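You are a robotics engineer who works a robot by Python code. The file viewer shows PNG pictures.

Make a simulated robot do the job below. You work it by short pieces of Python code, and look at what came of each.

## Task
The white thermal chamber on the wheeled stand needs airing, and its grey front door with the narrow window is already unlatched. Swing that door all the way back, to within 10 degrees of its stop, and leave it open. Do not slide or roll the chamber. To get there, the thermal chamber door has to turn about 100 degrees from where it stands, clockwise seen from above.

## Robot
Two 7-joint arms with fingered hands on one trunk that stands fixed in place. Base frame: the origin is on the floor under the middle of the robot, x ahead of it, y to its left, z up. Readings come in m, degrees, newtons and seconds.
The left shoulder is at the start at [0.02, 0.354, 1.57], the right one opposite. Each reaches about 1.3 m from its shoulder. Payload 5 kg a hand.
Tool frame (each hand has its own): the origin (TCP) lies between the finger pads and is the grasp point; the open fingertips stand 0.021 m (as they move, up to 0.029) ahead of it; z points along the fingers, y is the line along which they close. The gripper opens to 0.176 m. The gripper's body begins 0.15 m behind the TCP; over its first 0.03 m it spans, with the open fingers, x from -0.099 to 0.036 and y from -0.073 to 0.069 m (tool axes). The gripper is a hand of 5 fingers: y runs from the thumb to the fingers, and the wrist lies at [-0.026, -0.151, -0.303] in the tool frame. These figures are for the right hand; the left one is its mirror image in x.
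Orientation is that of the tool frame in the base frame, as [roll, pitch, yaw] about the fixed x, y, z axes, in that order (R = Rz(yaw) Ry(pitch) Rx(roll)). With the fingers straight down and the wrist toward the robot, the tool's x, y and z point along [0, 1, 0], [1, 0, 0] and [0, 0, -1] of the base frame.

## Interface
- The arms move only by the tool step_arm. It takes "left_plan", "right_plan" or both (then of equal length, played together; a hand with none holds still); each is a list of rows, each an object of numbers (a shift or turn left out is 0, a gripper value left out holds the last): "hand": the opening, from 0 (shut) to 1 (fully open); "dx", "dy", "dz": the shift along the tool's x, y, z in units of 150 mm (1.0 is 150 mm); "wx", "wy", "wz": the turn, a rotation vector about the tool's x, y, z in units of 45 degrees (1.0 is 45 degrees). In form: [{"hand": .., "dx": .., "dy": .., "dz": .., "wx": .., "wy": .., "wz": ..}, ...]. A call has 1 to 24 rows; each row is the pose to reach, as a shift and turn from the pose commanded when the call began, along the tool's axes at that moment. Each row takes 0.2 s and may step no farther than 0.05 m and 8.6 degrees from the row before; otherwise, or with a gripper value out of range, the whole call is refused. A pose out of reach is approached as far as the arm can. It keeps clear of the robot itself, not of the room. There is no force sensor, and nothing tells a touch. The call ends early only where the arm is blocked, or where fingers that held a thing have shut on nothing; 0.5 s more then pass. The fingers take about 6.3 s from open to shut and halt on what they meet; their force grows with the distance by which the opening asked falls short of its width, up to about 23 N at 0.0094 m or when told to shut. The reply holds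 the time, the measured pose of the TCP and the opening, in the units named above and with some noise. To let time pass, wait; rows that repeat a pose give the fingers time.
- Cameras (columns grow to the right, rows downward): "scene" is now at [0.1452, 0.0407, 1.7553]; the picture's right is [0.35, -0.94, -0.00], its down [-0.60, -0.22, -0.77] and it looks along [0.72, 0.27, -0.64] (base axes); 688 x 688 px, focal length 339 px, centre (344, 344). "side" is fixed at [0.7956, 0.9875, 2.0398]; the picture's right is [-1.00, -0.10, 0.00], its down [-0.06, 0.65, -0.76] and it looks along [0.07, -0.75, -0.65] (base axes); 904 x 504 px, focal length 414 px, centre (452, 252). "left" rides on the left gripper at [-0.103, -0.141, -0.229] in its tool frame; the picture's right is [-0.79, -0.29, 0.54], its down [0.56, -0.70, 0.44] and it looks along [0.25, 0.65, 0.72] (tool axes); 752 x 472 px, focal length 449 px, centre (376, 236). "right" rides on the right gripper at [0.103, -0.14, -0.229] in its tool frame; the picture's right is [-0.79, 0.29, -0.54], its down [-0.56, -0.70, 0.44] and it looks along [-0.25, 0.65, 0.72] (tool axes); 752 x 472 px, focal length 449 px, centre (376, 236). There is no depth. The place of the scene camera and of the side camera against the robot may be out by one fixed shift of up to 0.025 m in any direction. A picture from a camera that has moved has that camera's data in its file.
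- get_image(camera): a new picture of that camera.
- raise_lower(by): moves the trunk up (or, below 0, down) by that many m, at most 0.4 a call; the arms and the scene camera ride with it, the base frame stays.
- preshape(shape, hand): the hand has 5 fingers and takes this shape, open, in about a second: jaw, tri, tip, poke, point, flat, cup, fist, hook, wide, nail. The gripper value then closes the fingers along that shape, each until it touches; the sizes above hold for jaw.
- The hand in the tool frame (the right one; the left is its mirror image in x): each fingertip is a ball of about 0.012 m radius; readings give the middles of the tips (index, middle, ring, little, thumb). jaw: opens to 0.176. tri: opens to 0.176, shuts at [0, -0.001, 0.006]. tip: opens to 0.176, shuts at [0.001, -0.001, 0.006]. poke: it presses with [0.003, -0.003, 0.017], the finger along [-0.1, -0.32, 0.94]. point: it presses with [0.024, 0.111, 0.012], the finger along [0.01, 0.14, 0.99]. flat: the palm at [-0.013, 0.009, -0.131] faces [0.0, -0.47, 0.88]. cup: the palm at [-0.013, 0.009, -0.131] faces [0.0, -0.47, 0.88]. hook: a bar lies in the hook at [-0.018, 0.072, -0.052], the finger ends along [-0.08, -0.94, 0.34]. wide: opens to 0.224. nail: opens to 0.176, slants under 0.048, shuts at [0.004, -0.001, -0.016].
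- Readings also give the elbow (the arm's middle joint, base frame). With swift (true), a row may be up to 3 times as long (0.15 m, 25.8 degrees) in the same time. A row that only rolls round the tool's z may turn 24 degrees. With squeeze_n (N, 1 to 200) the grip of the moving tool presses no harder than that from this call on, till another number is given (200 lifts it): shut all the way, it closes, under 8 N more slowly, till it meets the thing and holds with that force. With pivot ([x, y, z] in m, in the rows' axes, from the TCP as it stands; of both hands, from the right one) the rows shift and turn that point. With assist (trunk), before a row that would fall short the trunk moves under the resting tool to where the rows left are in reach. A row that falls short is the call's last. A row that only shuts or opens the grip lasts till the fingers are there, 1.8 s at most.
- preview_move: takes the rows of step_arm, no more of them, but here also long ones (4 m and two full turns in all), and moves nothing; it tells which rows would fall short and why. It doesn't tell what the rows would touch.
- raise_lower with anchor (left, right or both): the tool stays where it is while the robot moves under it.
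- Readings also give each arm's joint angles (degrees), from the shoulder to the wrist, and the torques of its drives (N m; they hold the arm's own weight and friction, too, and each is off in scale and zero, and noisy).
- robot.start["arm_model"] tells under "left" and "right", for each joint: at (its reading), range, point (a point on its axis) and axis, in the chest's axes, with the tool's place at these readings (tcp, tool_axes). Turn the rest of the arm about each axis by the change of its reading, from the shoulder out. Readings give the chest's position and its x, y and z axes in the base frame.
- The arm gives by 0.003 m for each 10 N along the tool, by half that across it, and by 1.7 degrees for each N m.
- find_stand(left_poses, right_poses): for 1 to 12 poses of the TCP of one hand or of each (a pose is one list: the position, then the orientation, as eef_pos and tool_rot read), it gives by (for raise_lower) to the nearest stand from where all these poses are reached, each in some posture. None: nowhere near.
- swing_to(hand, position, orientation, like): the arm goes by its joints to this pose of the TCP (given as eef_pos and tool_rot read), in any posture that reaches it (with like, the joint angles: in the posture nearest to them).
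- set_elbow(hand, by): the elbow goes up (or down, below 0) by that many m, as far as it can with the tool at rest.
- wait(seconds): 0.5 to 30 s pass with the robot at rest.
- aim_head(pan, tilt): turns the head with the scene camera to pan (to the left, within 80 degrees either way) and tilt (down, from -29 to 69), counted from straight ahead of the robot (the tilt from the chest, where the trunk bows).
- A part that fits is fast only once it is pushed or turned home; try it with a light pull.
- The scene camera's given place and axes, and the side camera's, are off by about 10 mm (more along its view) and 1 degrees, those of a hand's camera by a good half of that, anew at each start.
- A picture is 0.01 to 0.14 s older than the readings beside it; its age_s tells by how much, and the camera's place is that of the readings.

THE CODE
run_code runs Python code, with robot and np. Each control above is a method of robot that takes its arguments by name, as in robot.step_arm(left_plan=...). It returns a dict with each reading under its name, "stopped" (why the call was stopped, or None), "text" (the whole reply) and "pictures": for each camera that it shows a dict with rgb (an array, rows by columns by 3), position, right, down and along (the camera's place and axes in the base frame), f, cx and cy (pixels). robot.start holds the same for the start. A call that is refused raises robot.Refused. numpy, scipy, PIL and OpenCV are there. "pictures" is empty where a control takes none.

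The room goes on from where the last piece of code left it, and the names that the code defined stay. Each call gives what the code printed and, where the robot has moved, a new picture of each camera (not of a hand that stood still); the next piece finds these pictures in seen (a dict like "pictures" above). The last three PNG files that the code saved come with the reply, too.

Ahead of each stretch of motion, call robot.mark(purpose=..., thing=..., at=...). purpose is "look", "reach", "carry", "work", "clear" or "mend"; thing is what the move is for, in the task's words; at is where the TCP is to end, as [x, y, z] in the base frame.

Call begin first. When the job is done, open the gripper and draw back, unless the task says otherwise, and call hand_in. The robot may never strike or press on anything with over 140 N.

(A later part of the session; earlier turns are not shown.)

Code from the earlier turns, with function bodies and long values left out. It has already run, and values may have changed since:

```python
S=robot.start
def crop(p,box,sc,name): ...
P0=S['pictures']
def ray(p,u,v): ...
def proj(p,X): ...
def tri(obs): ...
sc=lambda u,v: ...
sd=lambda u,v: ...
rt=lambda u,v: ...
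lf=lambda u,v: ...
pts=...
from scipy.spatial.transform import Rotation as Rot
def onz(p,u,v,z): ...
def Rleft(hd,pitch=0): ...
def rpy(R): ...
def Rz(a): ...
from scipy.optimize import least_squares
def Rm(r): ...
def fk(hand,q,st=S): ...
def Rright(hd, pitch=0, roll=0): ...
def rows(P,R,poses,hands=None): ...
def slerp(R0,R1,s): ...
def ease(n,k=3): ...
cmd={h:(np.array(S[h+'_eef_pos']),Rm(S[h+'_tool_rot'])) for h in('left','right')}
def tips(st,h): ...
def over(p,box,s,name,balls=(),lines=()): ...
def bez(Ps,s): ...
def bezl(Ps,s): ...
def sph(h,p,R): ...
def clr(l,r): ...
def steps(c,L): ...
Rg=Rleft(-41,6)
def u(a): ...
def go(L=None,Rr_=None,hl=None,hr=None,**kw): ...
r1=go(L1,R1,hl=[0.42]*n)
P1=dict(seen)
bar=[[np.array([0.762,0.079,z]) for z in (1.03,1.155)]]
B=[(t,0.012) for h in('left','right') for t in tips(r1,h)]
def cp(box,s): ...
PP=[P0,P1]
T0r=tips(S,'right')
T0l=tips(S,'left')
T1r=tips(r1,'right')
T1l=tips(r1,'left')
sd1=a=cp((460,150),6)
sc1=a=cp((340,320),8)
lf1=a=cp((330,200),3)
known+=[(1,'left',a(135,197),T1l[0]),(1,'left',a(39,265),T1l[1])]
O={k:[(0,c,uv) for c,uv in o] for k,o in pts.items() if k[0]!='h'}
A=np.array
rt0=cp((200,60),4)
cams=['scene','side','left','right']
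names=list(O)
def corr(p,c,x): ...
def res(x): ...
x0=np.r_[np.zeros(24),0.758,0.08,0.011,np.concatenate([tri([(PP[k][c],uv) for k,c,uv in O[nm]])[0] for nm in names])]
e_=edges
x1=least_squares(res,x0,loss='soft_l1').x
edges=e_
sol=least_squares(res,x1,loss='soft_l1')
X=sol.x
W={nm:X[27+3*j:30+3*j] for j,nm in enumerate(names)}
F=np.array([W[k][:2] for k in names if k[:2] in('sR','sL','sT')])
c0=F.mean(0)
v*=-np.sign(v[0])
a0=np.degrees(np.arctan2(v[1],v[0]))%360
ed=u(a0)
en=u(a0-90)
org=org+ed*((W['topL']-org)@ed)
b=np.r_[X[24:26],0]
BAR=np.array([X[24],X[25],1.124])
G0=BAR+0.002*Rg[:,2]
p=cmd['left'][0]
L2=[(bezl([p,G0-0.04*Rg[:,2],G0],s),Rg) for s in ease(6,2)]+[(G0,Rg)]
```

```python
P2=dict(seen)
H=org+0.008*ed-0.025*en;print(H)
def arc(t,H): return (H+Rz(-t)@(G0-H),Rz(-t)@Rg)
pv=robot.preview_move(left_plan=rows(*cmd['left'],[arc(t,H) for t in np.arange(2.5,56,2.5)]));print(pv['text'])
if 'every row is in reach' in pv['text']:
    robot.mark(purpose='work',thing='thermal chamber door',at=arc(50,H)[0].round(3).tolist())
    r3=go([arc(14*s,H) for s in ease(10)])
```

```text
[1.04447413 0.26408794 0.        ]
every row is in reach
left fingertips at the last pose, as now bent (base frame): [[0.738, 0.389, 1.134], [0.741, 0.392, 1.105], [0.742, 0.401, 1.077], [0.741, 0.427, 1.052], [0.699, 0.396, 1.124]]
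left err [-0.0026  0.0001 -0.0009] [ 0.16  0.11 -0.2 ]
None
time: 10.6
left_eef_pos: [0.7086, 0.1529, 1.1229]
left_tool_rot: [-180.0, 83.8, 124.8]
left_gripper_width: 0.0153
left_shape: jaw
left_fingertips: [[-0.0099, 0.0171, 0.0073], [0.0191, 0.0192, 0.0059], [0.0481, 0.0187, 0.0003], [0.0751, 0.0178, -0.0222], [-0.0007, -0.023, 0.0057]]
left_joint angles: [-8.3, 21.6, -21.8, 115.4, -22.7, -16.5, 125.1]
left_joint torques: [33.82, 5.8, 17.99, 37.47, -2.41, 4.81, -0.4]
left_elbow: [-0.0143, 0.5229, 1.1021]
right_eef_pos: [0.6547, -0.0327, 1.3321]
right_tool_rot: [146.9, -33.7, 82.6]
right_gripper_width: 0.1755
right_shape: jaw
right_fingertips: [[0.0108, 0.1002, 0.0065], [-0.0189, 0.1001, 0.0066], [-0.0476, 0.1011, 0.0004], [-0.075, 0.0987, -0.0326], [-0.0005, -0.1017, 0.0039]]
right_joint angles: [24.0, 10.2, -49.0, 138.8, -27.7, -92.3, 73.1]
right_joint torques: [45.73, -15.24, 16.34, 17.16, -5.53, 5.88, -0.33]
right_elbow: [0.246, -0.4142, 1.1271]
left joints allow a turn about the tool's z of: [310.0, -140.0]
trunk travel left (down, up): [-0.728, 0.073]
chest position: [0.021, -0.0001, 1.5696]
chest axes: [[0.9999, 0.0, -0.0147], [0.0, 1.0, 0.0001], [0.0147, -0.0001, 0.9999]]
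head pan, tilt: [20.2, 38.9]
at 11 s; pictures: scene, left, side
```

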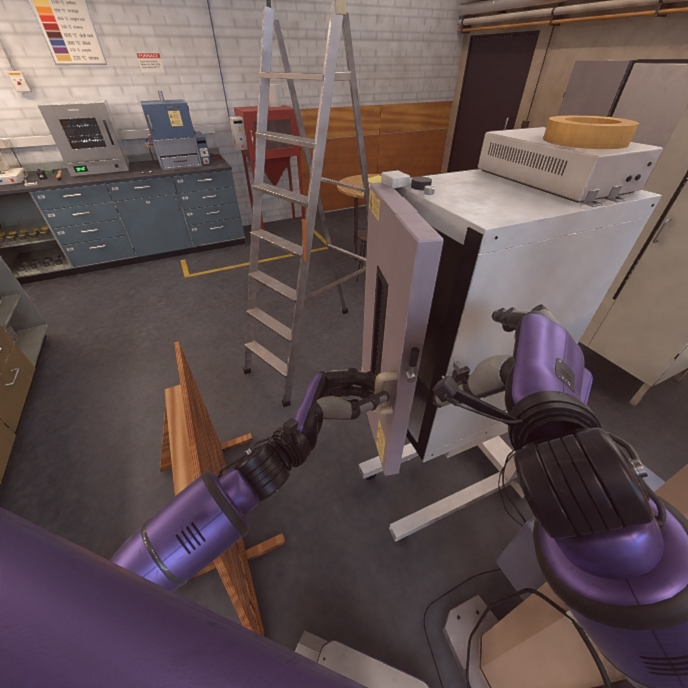

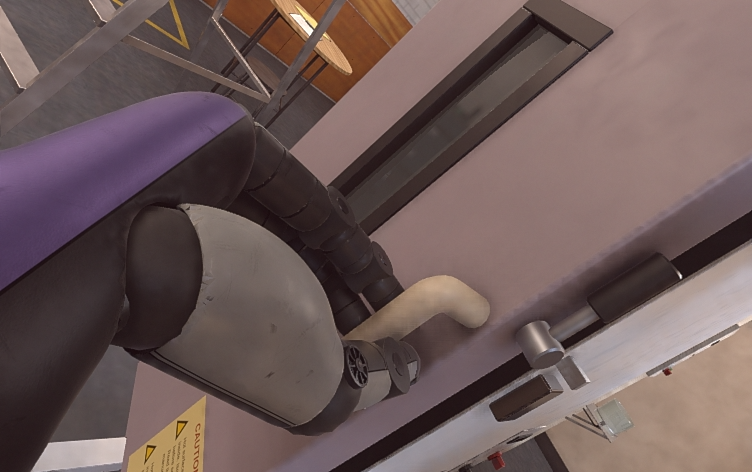

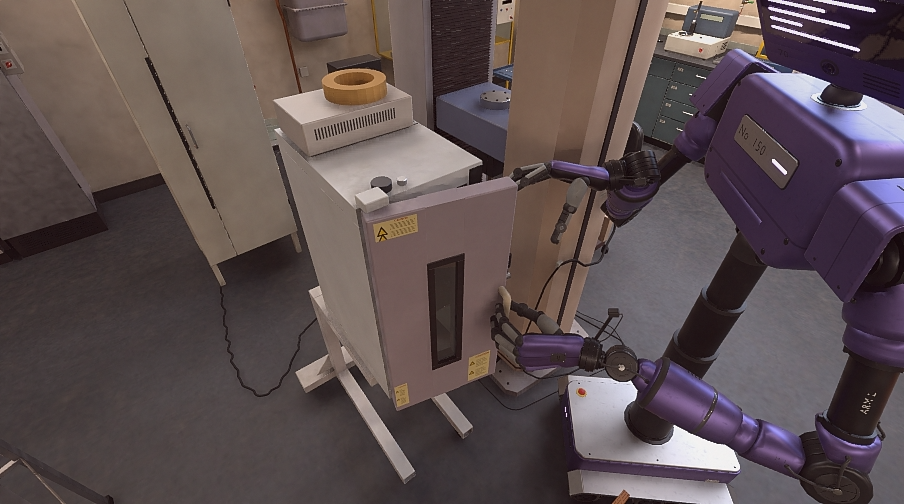

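```python
import cv2
from scipy.ndimage import map_coordinates,gaussian_filter
P3=dict(seen)
def gray(p,s=0.7): return gaussian_filter(p['rgb'].astype(float).mean(2),s)
def projN(p,Xs):
    d=Xs-p['position'];z=d@p['along'];return np.stack([p['cx']+p['f']*(d@p['right'])/z,p['cy']+p['f']*(d@p['down'])/z],1)
def samp(g,uv): return map_coordinates(g,[uv[:,1]-0.5,uv[:,0]-0.5],order=1,mode='nearest')
def patch(a0_,a1,z0,z1,st=0.003):
    aa,zz=np.meshgrid(np.arange(a0_,a1,st),np.arange(z0,z1,st));return org+aa.reshape(-1,1)*ed+zz.reshape(-1,1)*np.array([0,0,1.])
def nrm(v): return (v-v.mean())/v.std()
def fitdoor(c,pa,pb,pats,t0,H0):
    ca,cb=corr(pa,c,X),corr(pb,c,X);x=np.array([t0,0,0.])
    for s in(2.5,0.8):
        ga,gb=gray(pa,s),gray(pb,s);ref=[nrm(samp(ga,projN(ca,q))) for q in pats]
        f=lambda x:np.concatenate([nrm(samp(gb,projN(cb,(q-H0)@Rz(-x[0]).T+H0+[x[1]/100,x[2]/100,0])))-r for q,r in zip(pats,ref)])
        so=least_squares(f,x,loss='soft_l1',f_scale=0.3);x=so.x
    Hh=H0[:2]+np.linalg.solve(np.eye(2)-Rz(-x[0])[:2,:2],x[1:]/100);Hh=np.r_[Hh,0]
    return x.round(2),Hh.round(4),round((Hh-org)@ed,4),round((Hh-org)@en,4),round(np.sqrt(np.mean(so.fun**2)),3)
pats=[patch(0.004,0.125,1.445,1.51),patch(0.11,0.245,1.2,1.37),patch(0.11,0.245,0.87,1.0),patch(0.004,0.06,0.74,0.89),patch(0.24,0.35,0.735,0.9)]
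print(fitdoor('side',P2['side'],P3['side'],pats,14,org))
print(fitdoor('left',P2['left'],P3['left'],[patch(0.115,0.245,1.2,1.345),patch(0.19,0.245,1.3,1.37),patch(0.24,0.33,0.8,0.9)],14,org))
over(P3['side'],(330,150,540,430),4,'c1.png')
over(P3['scene'],(340,150,520,490),4,'c2.png')
```

```text
(array([13.66, -0.08,  0.13]), array([1.0383, 0.2918, 0.    ]), np.float64(-0.0064), np.float64(-0.0005), np.float64(0.174))
(array([12.92, -0.18,  0.33]), array([1.047 , 0.2974, 0.    ]), np.float64(-0.0166), np.float64(-0.0023), np.float64(0.313))
at 11 s; pictures: c1.png, c2.png
```

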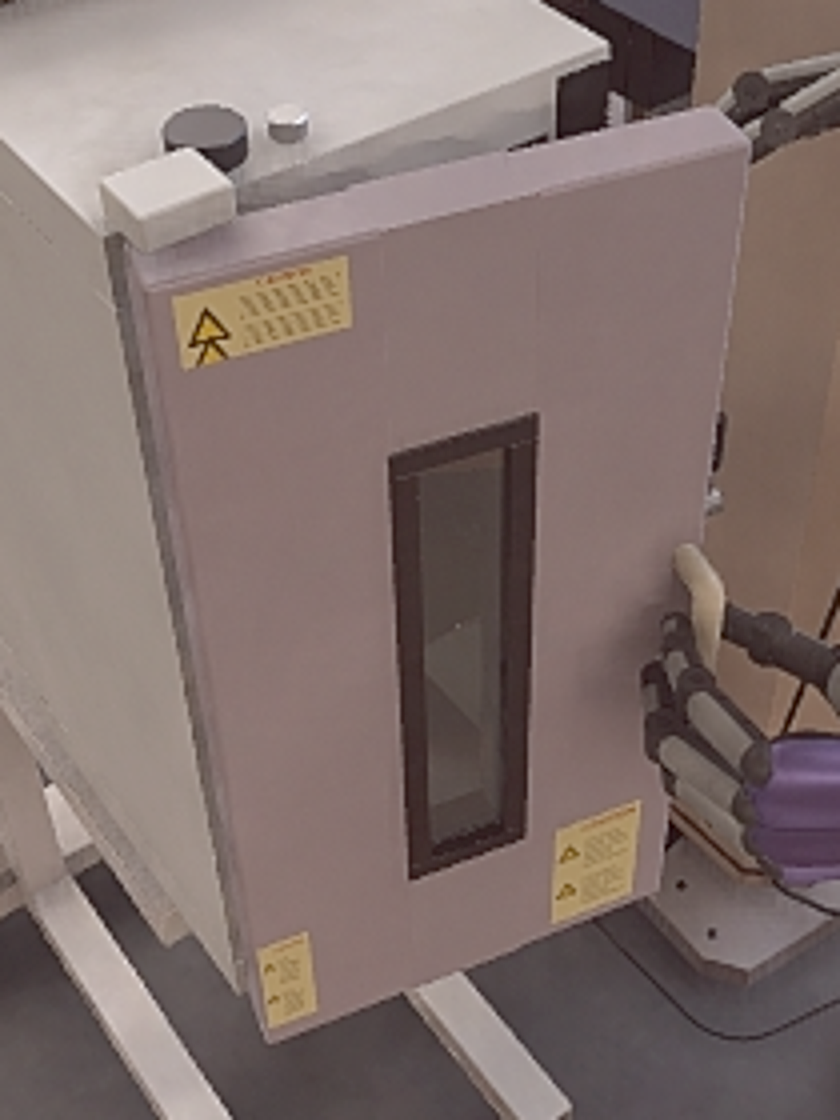

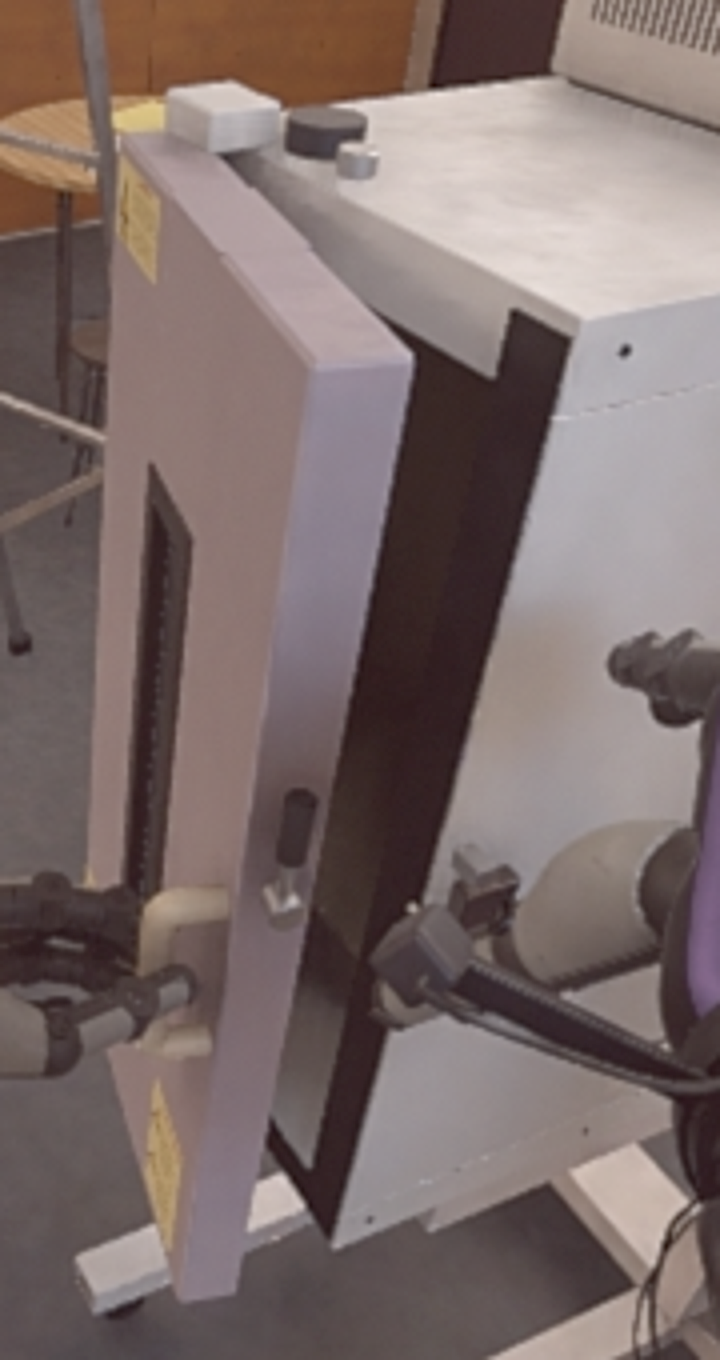

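```python
H=org-0.004*ed-0.001*en
off=cmd['left'][0]-arc(13.6,H)[0];print(H,off)
L4=[]
for i,s in enumerate(ease(20)):
    p,R=arc(13.6+(60-13.6)*s,H);L4.append((p+off*max(0,1-(i+1)/3),R))
pv=robot.preview_move(left_plan=rows(*cmd['left'],L4));print(pv['text'])
if 'every row is in reach' in pv['text']:
    robot.mark(purpose='work',thing='thermal chamber door',at=L4[-1][0].round(3).tolist())
    r4=go(L4)
```

```text
[1.03693889 0.28984099 0.        ] [ 5.48193056e-03  3.37348916e-03 -2.22044605e-16]
every row is in reach
left fingertips at the last pose, as now bent (base frame): [[0.722, 0.422, 1.134], [0.725, 0.425, 1.105], [0.727, 0.434, 1.077], [0.731, 0.459, 1.052], [0.684, 0.432, 1.124]]
left err [ 0.0004 -0.0014  0.0004] [ 0.19 -0.5  -0.02]
None
time: 15.6
left_eef_pos: [0.7073, 0.4315, 1.1242]
left_tool_rot: [175.9, 83.7, 74.9]
left_gripper_width: 0.016
left_shape: jaw
left_fingertips: [[-0.0093, 0.0175, 0.0076], [0.0191, 0.0199, 0.0059], [0.0482, 0.0203, -0.0001], [0.0751, 0.0178, -0.0222], [0.0003, -0.0225, 0.0042]]
left_joint angles: [28.3, 57.8, -47.8, 70.0, -14.5, 59.4, 151.7]
left_joint torques: [51.7, 37.09, 34.87, 18.17, 7.33, 3.52, -0.19]
left_elbow: [0.179, 0.7618, 1.3271]
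right_eef_pos: [0.6557, -0.0319, 1.3333]
right_tool_rot: [146.9, -33.7, 82.6]
right_gripper_width: 0.1755
right_shape: jaw
right_fingertips: [[0.0108, 0.1002, 0.0065], [-0.0189, 0.1001, 0.0066], [-0.0476, 0.1011, 0.0004], [-0.075, 0.0987, -0.0326], [-0.0005, -0.1017, 0.0039]]
right_joint angles: [24.0, 10.1, -49.0, 138.8, -27.7, -92.4, 73.0]
right_joint torques: [45.83, -15.75, 16.28, 17.37, -5.47, 5.82, -0.4]
right_elbow: [0.246, -0.4142, 1.1271]
left joints allow a turn about the tool's z of: [50.0, -20.0]
trunk travel left (down, up): [-0.728, 0.073]
chest position: [0.0219, 0.0008, 1.5702]
chest axes: [[0.9999, -0.0001, -0.0154], [0.0001, 1.0, -0.0004], [0.0154, 0.0004, 0.9999]]
head pan, tilt: [20.2, 38.9]
at 16 s; pictures: scene, left, side
```

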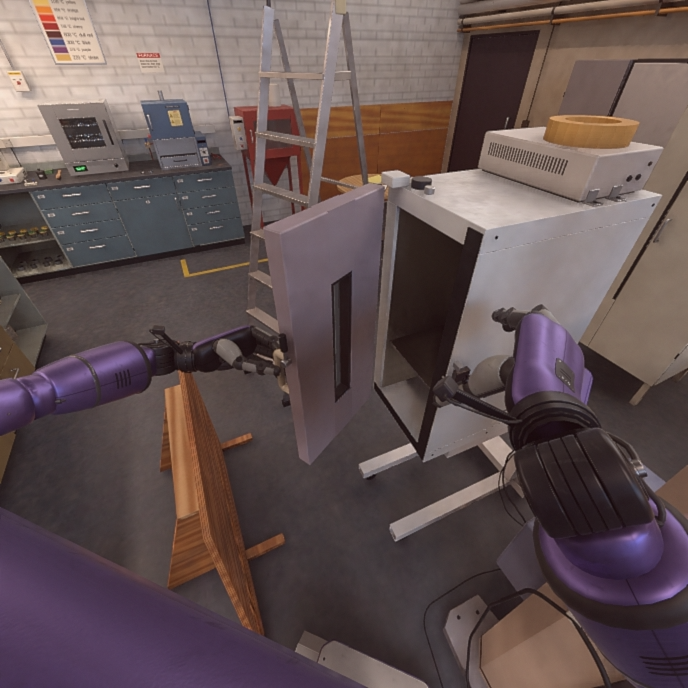

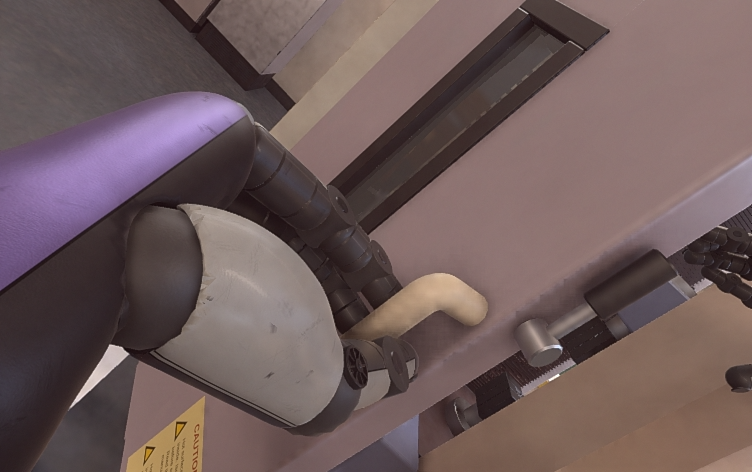

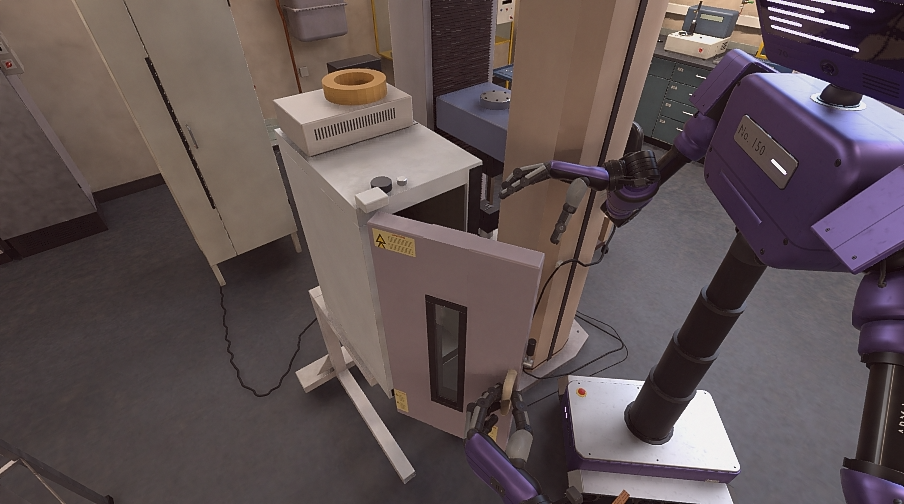

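```python
P4=dict(seen)
print(fitdoor('side',P2['side'],P4['side'],[pats[0],pats[1],pats[3]],60,H))
H=fitdoor('side',P2['side'],P4['side'],[pats[0],pats[1],pats[3]],60,H)[1]
def D(t,a,n,z=0): return H+Rz(-t)@(org+a*ed+n*en-H)+[0,0,z]
def hand2(w): 
    return np.array([[w/2+.012,.007,.012],[w/2+.035,-.01,.014],[w/4+.06,-.055,.015],[.05,-.12,.025],[-w/2-.014,.005,.012],[-w/2-.03,-.015,.015],[-w/4-.05,-.07,.02],[-.04,-.14,.035],[-.02,-.17,.06],[-.151,-.303,.07],[-.141,-.229,.03]])
def dclr(t,p,R,w):
    m=hand2(w);Q=p+m[:,:1]*R[:,1]+m[:,1:2]*R[:,2]-D(t,0,0);a=Q@u(a0-t);n_=Q@u(a0-t-90)
    box=lambda a1,n0,n1:np.hypot(np.maximum(a-a1,0),np.maximum(np.maximum(n_-n1,n0-n_),0))-m[:,2]
    return round(box(.368,-.052,0).min(),3),round(box(.395,-.035,-.015).min(),3),round((np.hypot(a-.354,n_-.0405)-.011-m[:,2]).min(),3)
Rpush=Rleft(-5,6)
ctrl=[cmd['left'][0],D(60,0.355,0.17,1.124),D(60,0.53,0.12,1.11),D(60,0.53,-0.17,1.07),D(60,0.37,-0.175,1.07),D(60,0.285,-0.145,1.07)]
ss=ease(20,2)
sr=np.clip((ss-0.06)/0.8,0,1);sr=0.5*sr+0.5*(3*sr**2-2*sr**3)
L5=[(bezl(ctrl,s),slerp(cmd['left'][1],Rpush,q)) for s,q in zip(ss,sr)]
print(steps(cmd['left'],L5))
for p,R in L5: print(p.round(3),[float(x) for x in dclr(60,p,R,0.045)],round(clr((p,R),cmd['right']),3))
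print(robot.preview_move(left_plan=rows(*cmd['left'],L5+[(D(t,0.285,-0.1,1.07),Rpush) for t in (75,90,100,110)]))['text'])
def doorlines(t): return [[D(t,a,n_,z) for a,n_ in[(0,0),(.368,0),(.368,-.052),(0,-.052),(0,0)]] for z in(0.727,1.517)]
def hb(r,w): 
    R=Rm(r['left_tool_rot']);return [(np.array(r['left_eef_pos'])+R@[-0.005,m[0],m[1]],m[2]) for m in hand2(w)[:8]]
over(corr(P1['scene'],'scene',X),(290,340,440,480),7,'c1.png',hb(r1,0.074))
over(corr(P4['scene'],'scene',X),(180,160,440,480),4,'c2.png',hb(r4,0.016),doorlines(60))
```

```text
(array([59.2 , -0.07,  0.22]), array([1.0385, 0.2915, 0.    ]), np.float64(-0.0063), np.float64(-0.0009), np.float64(0.306))
(np.float64(0.027423643988487102), np.float64(8.320627572016463))
[0.709 0.442 1.124] [0.03, 0.04, 0.012] 0.442
[0.711 0.46  1.124] [0.048, 0.058, 0.015] 0.459
[0.705 0.486 1.122] [0.073, 0.08, 0.026] 0.479
[0.684 0.503 1.119] [0.087, 0.091, 0.036] 0.486
[0.658 0.501 1.114] [0.083, 0.09, 0.038] 0.476
[0.634 0.489 1.109] [0.075, 0.082, 0.04] 0.456
[0.614 0.47  1.104] [0.067, 0.066, 0.045] 0.431
[0.599 0.448 1.099] [0.061, 0.052, 0.051] 0.403
[0.587 0.424 1.095] [0.059, 0.04, 0.057] 0.373
[0.58  0.398 1.09 ] [0.06, 0.034, 0.067] 0.343
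[0.577 0.371 1.086] [0.059, 0.032, 0.078] 0.314
[0.578 0.344 1.082] [0.054, 0.032, 0.089] 0.286
[0.585 0.318 1.078] [0.048, 0.032, 0.099] 0.263
[0.598 0.293 1.075] [0.046, 0.033, 0.107] 0.244
[0.616 0.273 1.073] [0.039, 0.039, 0.113] 0.227
[0.638 0.257 1.071] [0.034, 0.048, 0.116] 0.184
[0.663 0.246 1.07 ] [0.034, 0.048, 0.116] 0.154
[0.69  0.241 1.07 ] [0.029, 0.044, 0.111] 0.133
[0.709 0.239 1.07 ] [0.023, 0.04, 0.104] 0.122
[0.718 0.24  1.07 ] [0.02, 0.037, 0.101] 0.117
every row is in reach
left fingertips at the last pose, as now bent (base frame): [[0.844, 0.539, 1.08], [0.84, 0.541, 1.052], [0.831, 0.542, 1.024], [0.806, 0.542, 0.999], [0.837, 0.499, 1.071]]
at 16 s; pictures: scene, side, c1.png, c2.png
```

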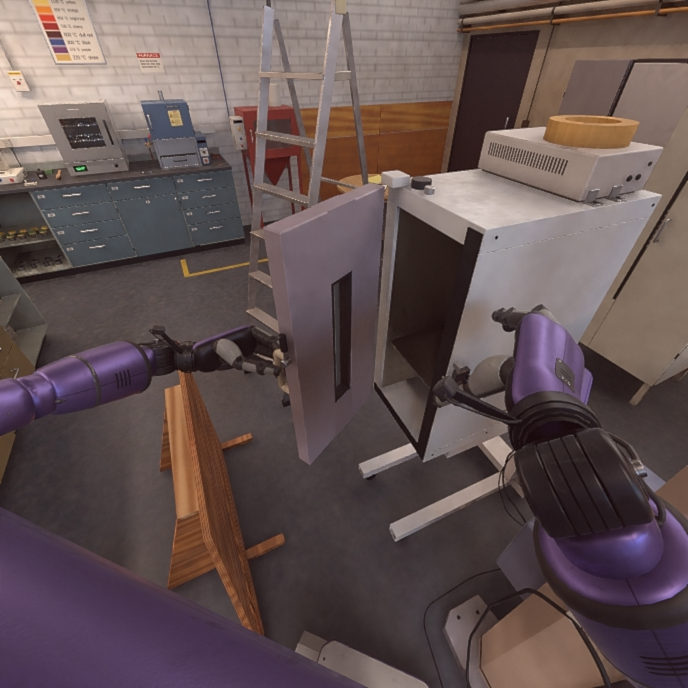

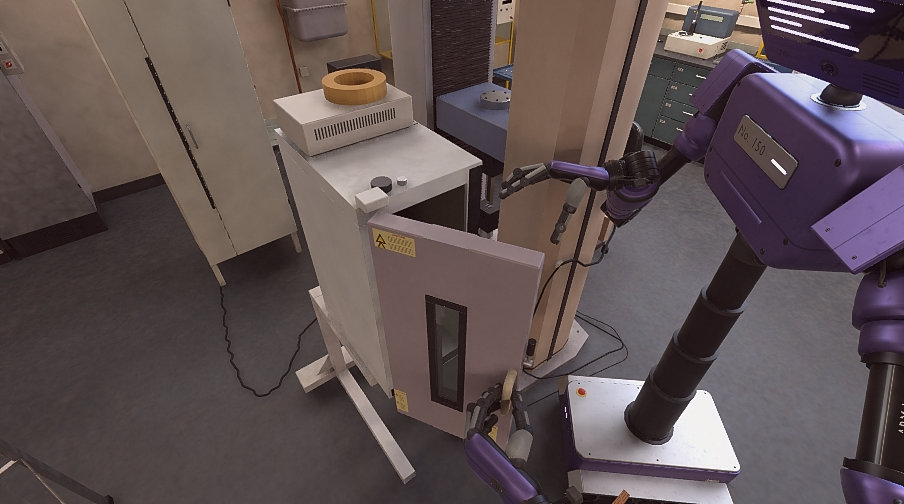

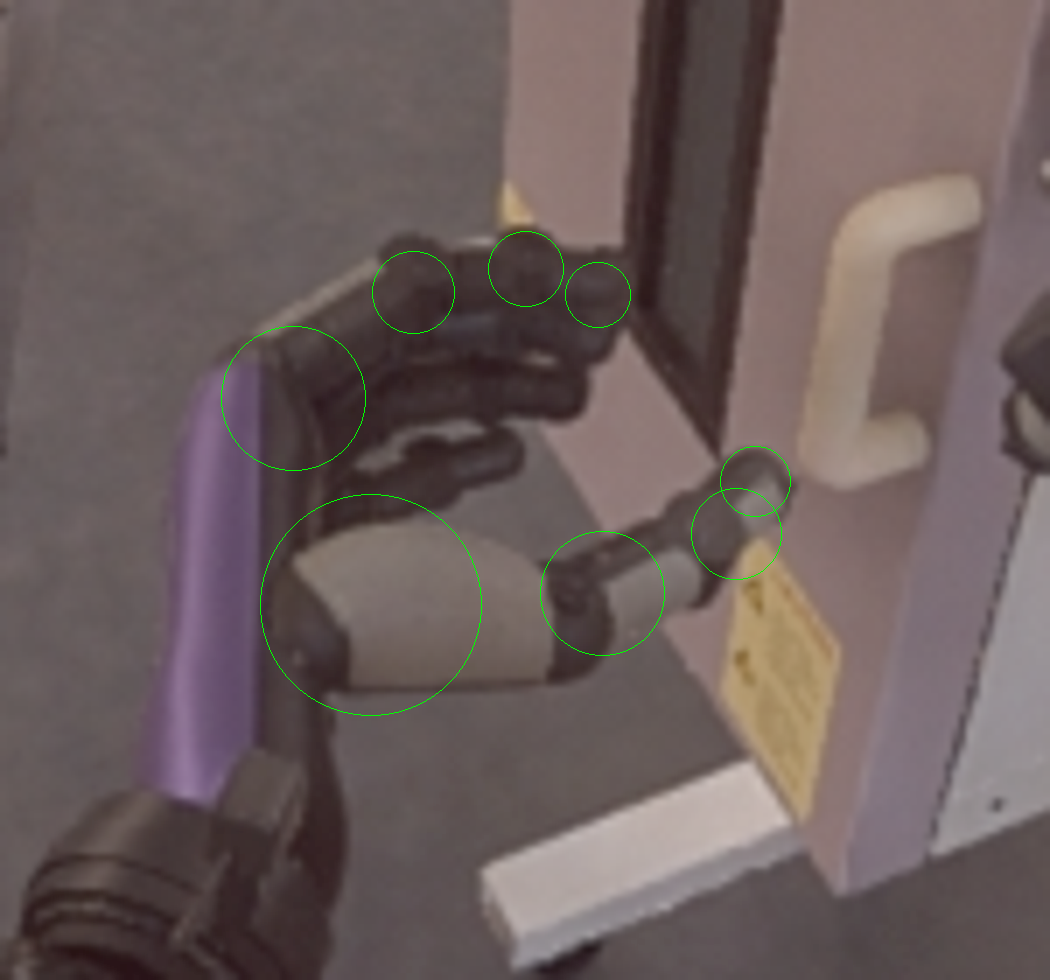

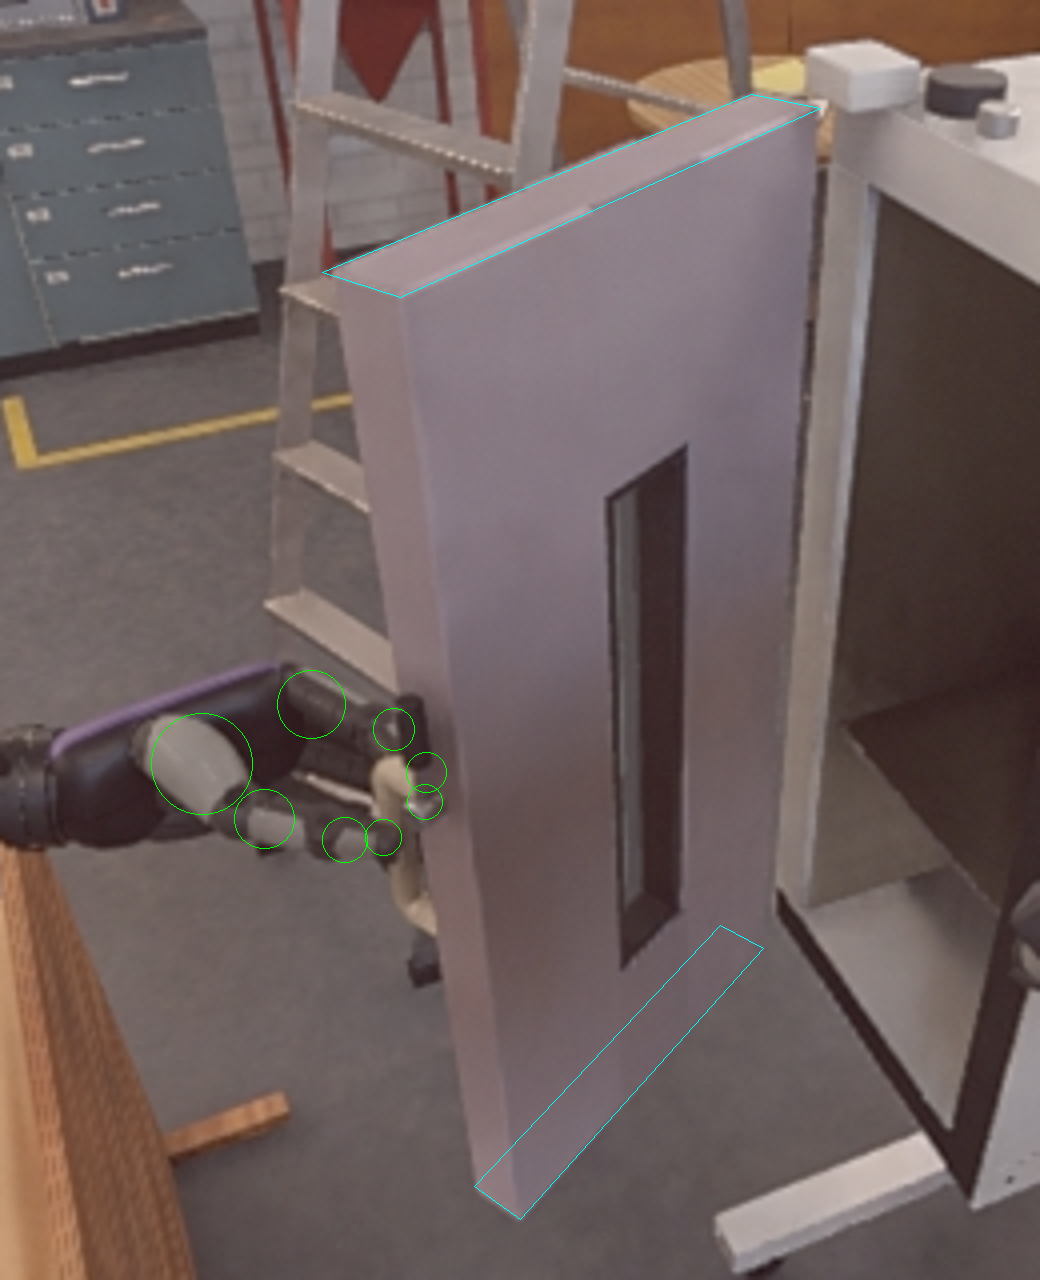

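```python
ctrl=[cmd['left'][0],D(60,0.357,0.16,1.124),D(60,0.53,0.12,1.11),D(60,0.54,-0.17,1.07),D(60,0.38,-0.19,1.07),D(60,0.285,-0.152,1.07)]
ss=ease(21,2)
sr=np.clip((ss-0.06)/0.82,0,1);sr=0.5*sr+0.5*(3*sr**2-2*sr**3)
L5=[(bezl(ctrl,s),slerp(cmd['left'][1],Rpush,q)) for s,q in zip(ss,sr)]
print(steps(cmd['left'],L5),np.min([dclr(59.6,p,R,0.045) for p,R in L5],0))
robot.mark(purpose='reach',thing='inner face of the thermal chamber door',at=L5[-1][0].round(3).tolist())
r5=go([cmd['left']],hl=[0.26])
pic=r5['pictures'].get('side') or robot.get_image(camera='side')['pictures']['side']
ta=P4['side']['rgb'][240:330,415:555];m=cv2.matchTemplate(pic['rgb'][220:350,395:575],ta,cv2.TM_CCOEFF_NORMED);_,mx,_,loc=cv2.minMaxLoc(m);print(mx,loc)
if abs(loc[0]-20)<=2 and abs(loc[1]-20)<=2 and r5['left_gripper_width']>0.04:
    r6=go(L5)
```

```text
(np.float64(0.02645868916759823), np.float64(7.681755365623865)) [0.024 0.036 0.011]
left err [ 0.0011 -0.0007  0.0012] [ 0.18 -0.13  0.19]
None
time: 17.0
left_eef_pos: [0.708, 0.4322, 1.125]
left_tool_rot: [179.1, 83.8, 78.3]
left_gripper_width: 0.0453
left_shape: jaw
left_fingertips: [[-0.0105, 0.0351, 0.0068], [0.019, 0.0346, 0.0067], [0.0487, 0.0354, -0.0007], [0.0733, 0.0391, -0.022], [0.0008, -0.0365, 0.0046]]
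left_joint angles: [28.4, 58.0, -47.9, 70.3, -14.5, 59.2, 152.1]
left_joint torques: [48.53, 36.45, 33.18, 15.11, 5.64, 3.34, -0.61]
left_elbow: [0.1755, 0.7613, 1.3315]
right_eef_pos: [0.6554, -0.0321, 1.3333]
right_tool_rot: [146.9, -33.7, 82.6]
right_gripper_width: 0.1755
right_shape: jaw
right_fingertips: [[0.0108, 0.1002, 0.0065], [-0.0189, 0.1001, 0.0066], [-0.0476, 0.1011, 0.0004], [-0.075, 0.0987, -0.0326], [-0.0005, -0.1017, 0.0039]]
right_joint angles: [24.0, 10.1, -49.0, 138.8, -27.7, -92.3, 73.0]
right_joint torques: [46.85, -15.82, 16.75, 17.85, -5.58, 5.81, -0.37]
right_elbow: [0.246, -0.4142, 1.1271]
left joints allow a turn about the tool's z of: [50.0, -20.0]
trunk travel left (down, up): [-0.728, 0.073]
chest position: [0.0217, 0.0006, 1.5703]
chest axes: [[0.9999, -0.0001, -0.0153], [0.0, 1.0, -0.0002], [0.0153, 0.0002, 0.9999]]
head pan, tilt: [20.2, 38.9]
0.9970684051513672 (20, 20)
left err [ 0.0008 -0.0009  0.0013] [-0.08  0.21  0.01]
None
time: 22.3
left_eef_pos: [0.7164, 0.2319, 1.0713]
left_tool_rot: [-179.1, 83.8, 175.9]
left_gripper_width: 0.0458
left_shape: jaw
left_fingertips: [[-0.0105, 0.0351, 0.0068], [0.019, 0.0346, 0.0067], [0.0487, 0.0354, -0.0007], [0.0733, 0.0391, -0.022], [0.0008, -0.0365, 0.0046]]
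left_joint angles: [3.3, 14.2, -47.1, 103.0, 107.1, 81.2, -8.5]
left_joint torques: [30.82, -5.95, 9.54, 31.73, -8.13, -0.94, -0.55]
left_elbow: [0.0735, 0.4494, 1.0845]
right_eef_pos: [0.6556, -0.0322, 1.3333]
right_tool_rot: [146.9, -33.7, 82.6]
right_gripper_width: 0.1755
right_shape: jaw
right_fingertips: [[0.0108, 0.1002, 0.0065], [-0.0189, 0.1001, 0.0066], [-0.0476, 0.1011, 0.0004], [-0.075, 0.0987, -0.0326], [-0.0005, -0.1017, 0.0039]]
right_joint angles: [24.0, 10.1, -49.0, 138.8, -27.7, -92.3, 73.0]
right_joint torques: [46.52, -16.75, 16.37, 16.5, -5.47, 5.82, -0.18]
right_elbow: [0.246, -0.4142, 1.1271]
left joints allow a turn about the tool's z of: [180.0, -80.0]
trunk travel left (down, up): [-0.728, 0.073]
chest position: [0.0216, 0.0004, 1.5703]
chest axes: [[0.9999, 0.0, -0.0152], [0.0, 1.0, -0.0001], [0.0152, 0.0001, 0.9999]]
head pan, tilt: [20.2, 38.9]
at 22 s; pictures: scene, left, side
```

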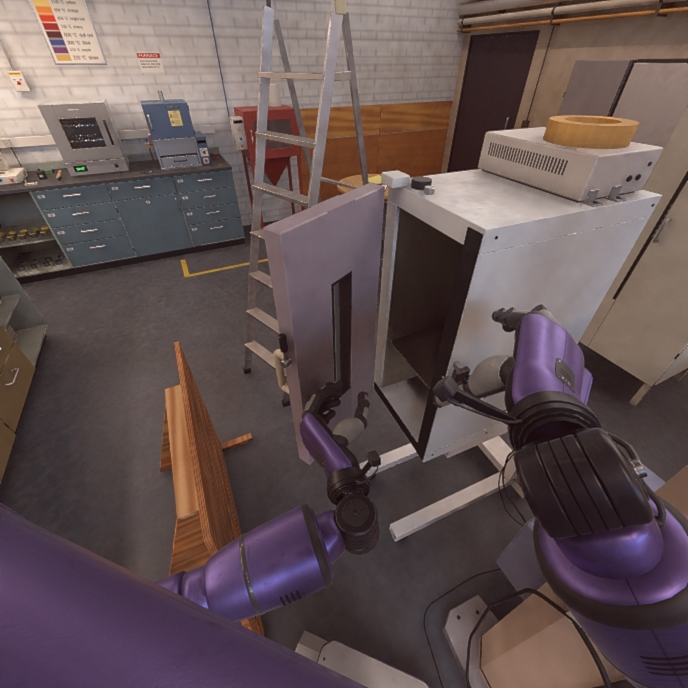

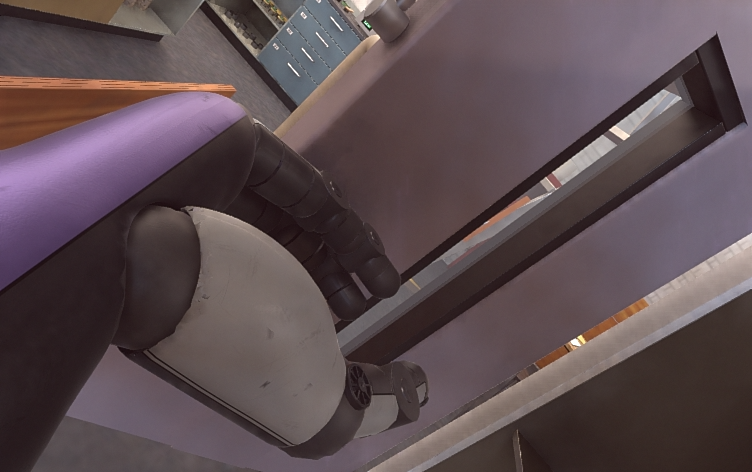

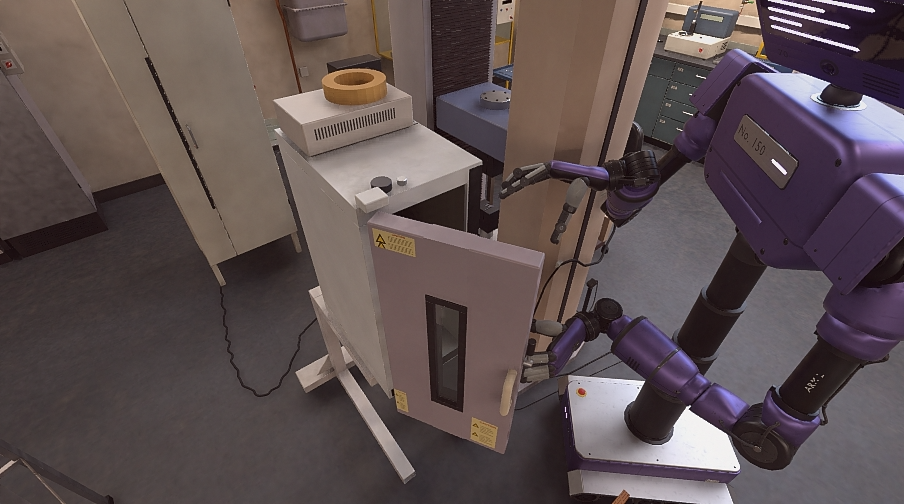

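```python
def push(t,extra=0):
    m=hand2(0.045);nn=u(a0-t-90)
    sup=(m[:,0]*(Rpush[:,1]@nn)+m[:,1]*(Rpush[:,2]@nn)+m[:,2]).max()
    return (D(t,0.285-0.005*(t-60)/40,-0.052-sup-extra,1.07),Rpush)
W_=np.array([cmd['left'][0]]+[push(t)[0] for t in np.linspace(60,94,35)])
l=np.r_[0,np.cumsum(np.linalg.norm(np.diff(W_,axis=0),axis=1))]
L7=[(np.array([np.interp(s*l[-1],l,W_[:,k]) for k in range(3)]),Rpush) for s in ease(24,6)]
print(l[-1],steps(cmd['left'],L7))
def angle(pics,t0,span=8):
    out=[]
    for c in('scene','side'):
        p=corr(pics[c],c,X);im=p['rgb'].astype(float)
        g=np.sqrt(sum(gaussian_filter(im[...,k],0.8,order=o)**2 for k in range(3) for o in((0,1),(1,0))))
        if c=='scene': E=[(a,0,1.517) for a in np.linspace(.15,.365,30)]+[(.367,-.001,z) for z in np.r_[np.linspace(.74,1.0,20),np.linspace(1.3,1.51,30)]]
        else: E=[(a,-.051,1.517) for a in np.linspace(.15,.365,40)]+[(a,0,1.517) for a in np.linspace(.15,.365,40)]
        ts=np.arange(t0-span,t0+span,0.1);Q=np.array([D(0,*e) for e in E])-H
        sc_=[np.sqrt(samp(g,projN(p,Q@Rz(-t).T+H))).mean() for t in ts];out.append(round(float(ts[int(np.argmax(sc_))]),1))
    return out
print(angle(seen,60))
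pv=robot.preview_move(left_plan=rows(*cmd['left'],L7));print(pv['text'])
if 'every row is in reach' in pv['text']:
    robot.mark(purpose='work',thing='thermal chamber door',at=push(100)[0].round(3).tolist())
    r7=go(L7)
    print(angle(r7['pictures'],94))
```

```text
0.2341768222489709 (np.float64(0.013009594982798904), np.float64(2.742170922120373e-15))
[59.7, 59.4]
every row is in reach
left fingertips at the last pose, as now bent (base frame): [[0.794, 0.488, 1.08], [0.791, 0.488, 1.052], [0.781, 0.49, 1.023], [0.757, 0.495, 1.0], [0.784, 0.417, 1.07]]
left err [-0.0005  0.0003 -0.0004] [-0.09  0.11  0.01]
None
time: 27.3
left_eef_pos: [0.7817, 0.4539, 1.0696]
left_tool_rot: [-179.1, 83.9, 175.9]
left_gripper_width: 0.0458
left_shape: jaw
left_fingertips: [[-0.0105, 0.0351, 0.0068], [0.019, 0.0346, 0.0067], [0.0487, 0.0354, -0.0007], [0.0733, 0.0391, -0.022], [0.0008, -0.0365, 0.0046]]
left_joint angles: [3.4, 31.2, -35.4, 103.8, 120.6, 69.2, -2.1]
left_joint torques: [34.87, 15.34, 19.3, 31.01, -7.74, 0.15, -0.84]
left_elbow: [0.0744, 0.5961, 1.1366]
right_eef_pos: [0.6553, -0.0322, 1.3334]
right_tool_rot: [146.9, -33.7, 82.6]
right_gripper_width: 0.1755
right_shape: jaw
right_fingertips: [[0.0108, 0.1002, 0.0065], [-0.0189, 0.1001, 0.0066], [-0.0476, 0.1011, 0.0004], [-0.075, 0.0987, -0.0326], [-0.0005, -0.1017, 0.0039]]
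right_joint angles: [24.0, 10.1, -49.0, 138.8, -27.7, -92.3, 73.0]
right_joint torques: [46.68, -16.51, 15.67, 17.55, -5.56, 5.81, -0.18]
right_elbow: [0.246, -0.4142, 1.1271]
left joints allow a turn about the tool's z of: [360.0, -50.0]
trunk travel left (down, up): [-0.728, 0.073]
chest position: [0.0215, 0.0014, 1.57]
chest axes: [[0.9999, 0.0, -0.015], [0.0, 1.0, -0.0002], [0.015, 0.0002, 0.9999]]
head pan, tilt: [20.2, 38.9]
Traceback (most recent call last):
  File "code17", line 25, in <module>
    print(angle(r7['pictures'],94))
          ~~~~~^^^^^^^^^^^^^^^^^^^
  File "code17", line 13, in angle
    p=corr(pics[c],c,X);im=p['rgb'].astype(float)
           ~~~~^^^
KeyError: 'scene'
at 27 s; pictures: scene, left, side
```

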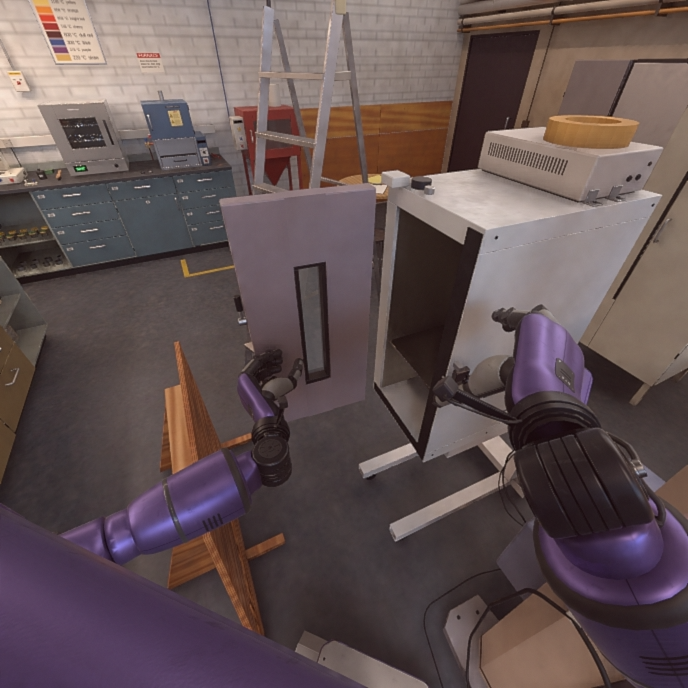

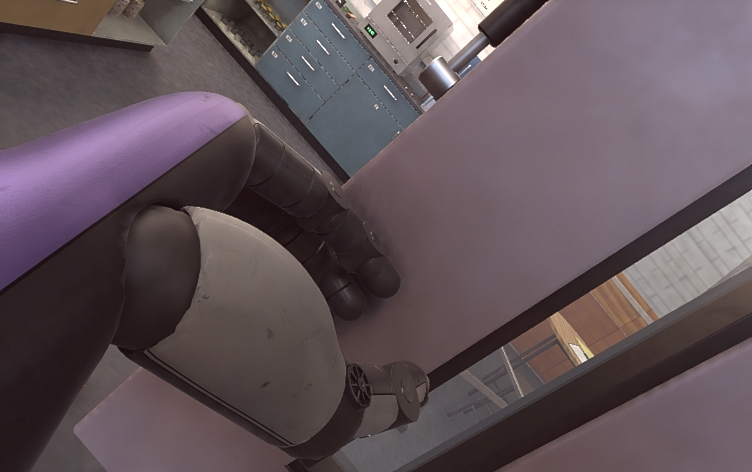

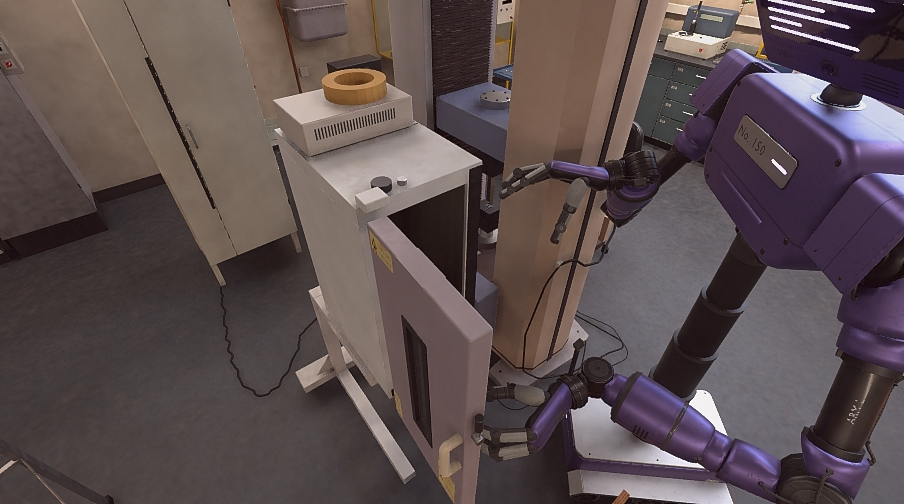

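```python
P7=dict(seen);an=angle(P7,94);print(an)
def bodyshift(pics):
    o=[]
    for c,(x0,y0,x1,y1) in(('side',(270,65,420,160)),('side',(290,320,370,400))):
        a=gray(P0[c])[y0:y1,x0:x1].astype(np.float32);b=gray(pics[c])[y0:y1,x0:x1].astype(np.float32)
        w=cv2.findTransformECC(a,b,np.eye(2,3,dtype=np.float32),cv2.MOTION_TRANSLATION)[1];o.append(w[:,2].astype(float).round(2).tolist())
    return o
print(bodyshift(P7))
over(corr(P7['scene'],'scene',X),(180,160,440,480),4,'c1.png',[],doorlines(an[0]))
over(corr(P7['side'],'side',X),(340,180,560,504),4,'c2.png',[],doorlines(an[1]))
```

```text
[94.7, 93.2]
[[0.01, 0.0], [-0.01, -0.01]]
at 27 s; pictures: c1.png, c2.png
```

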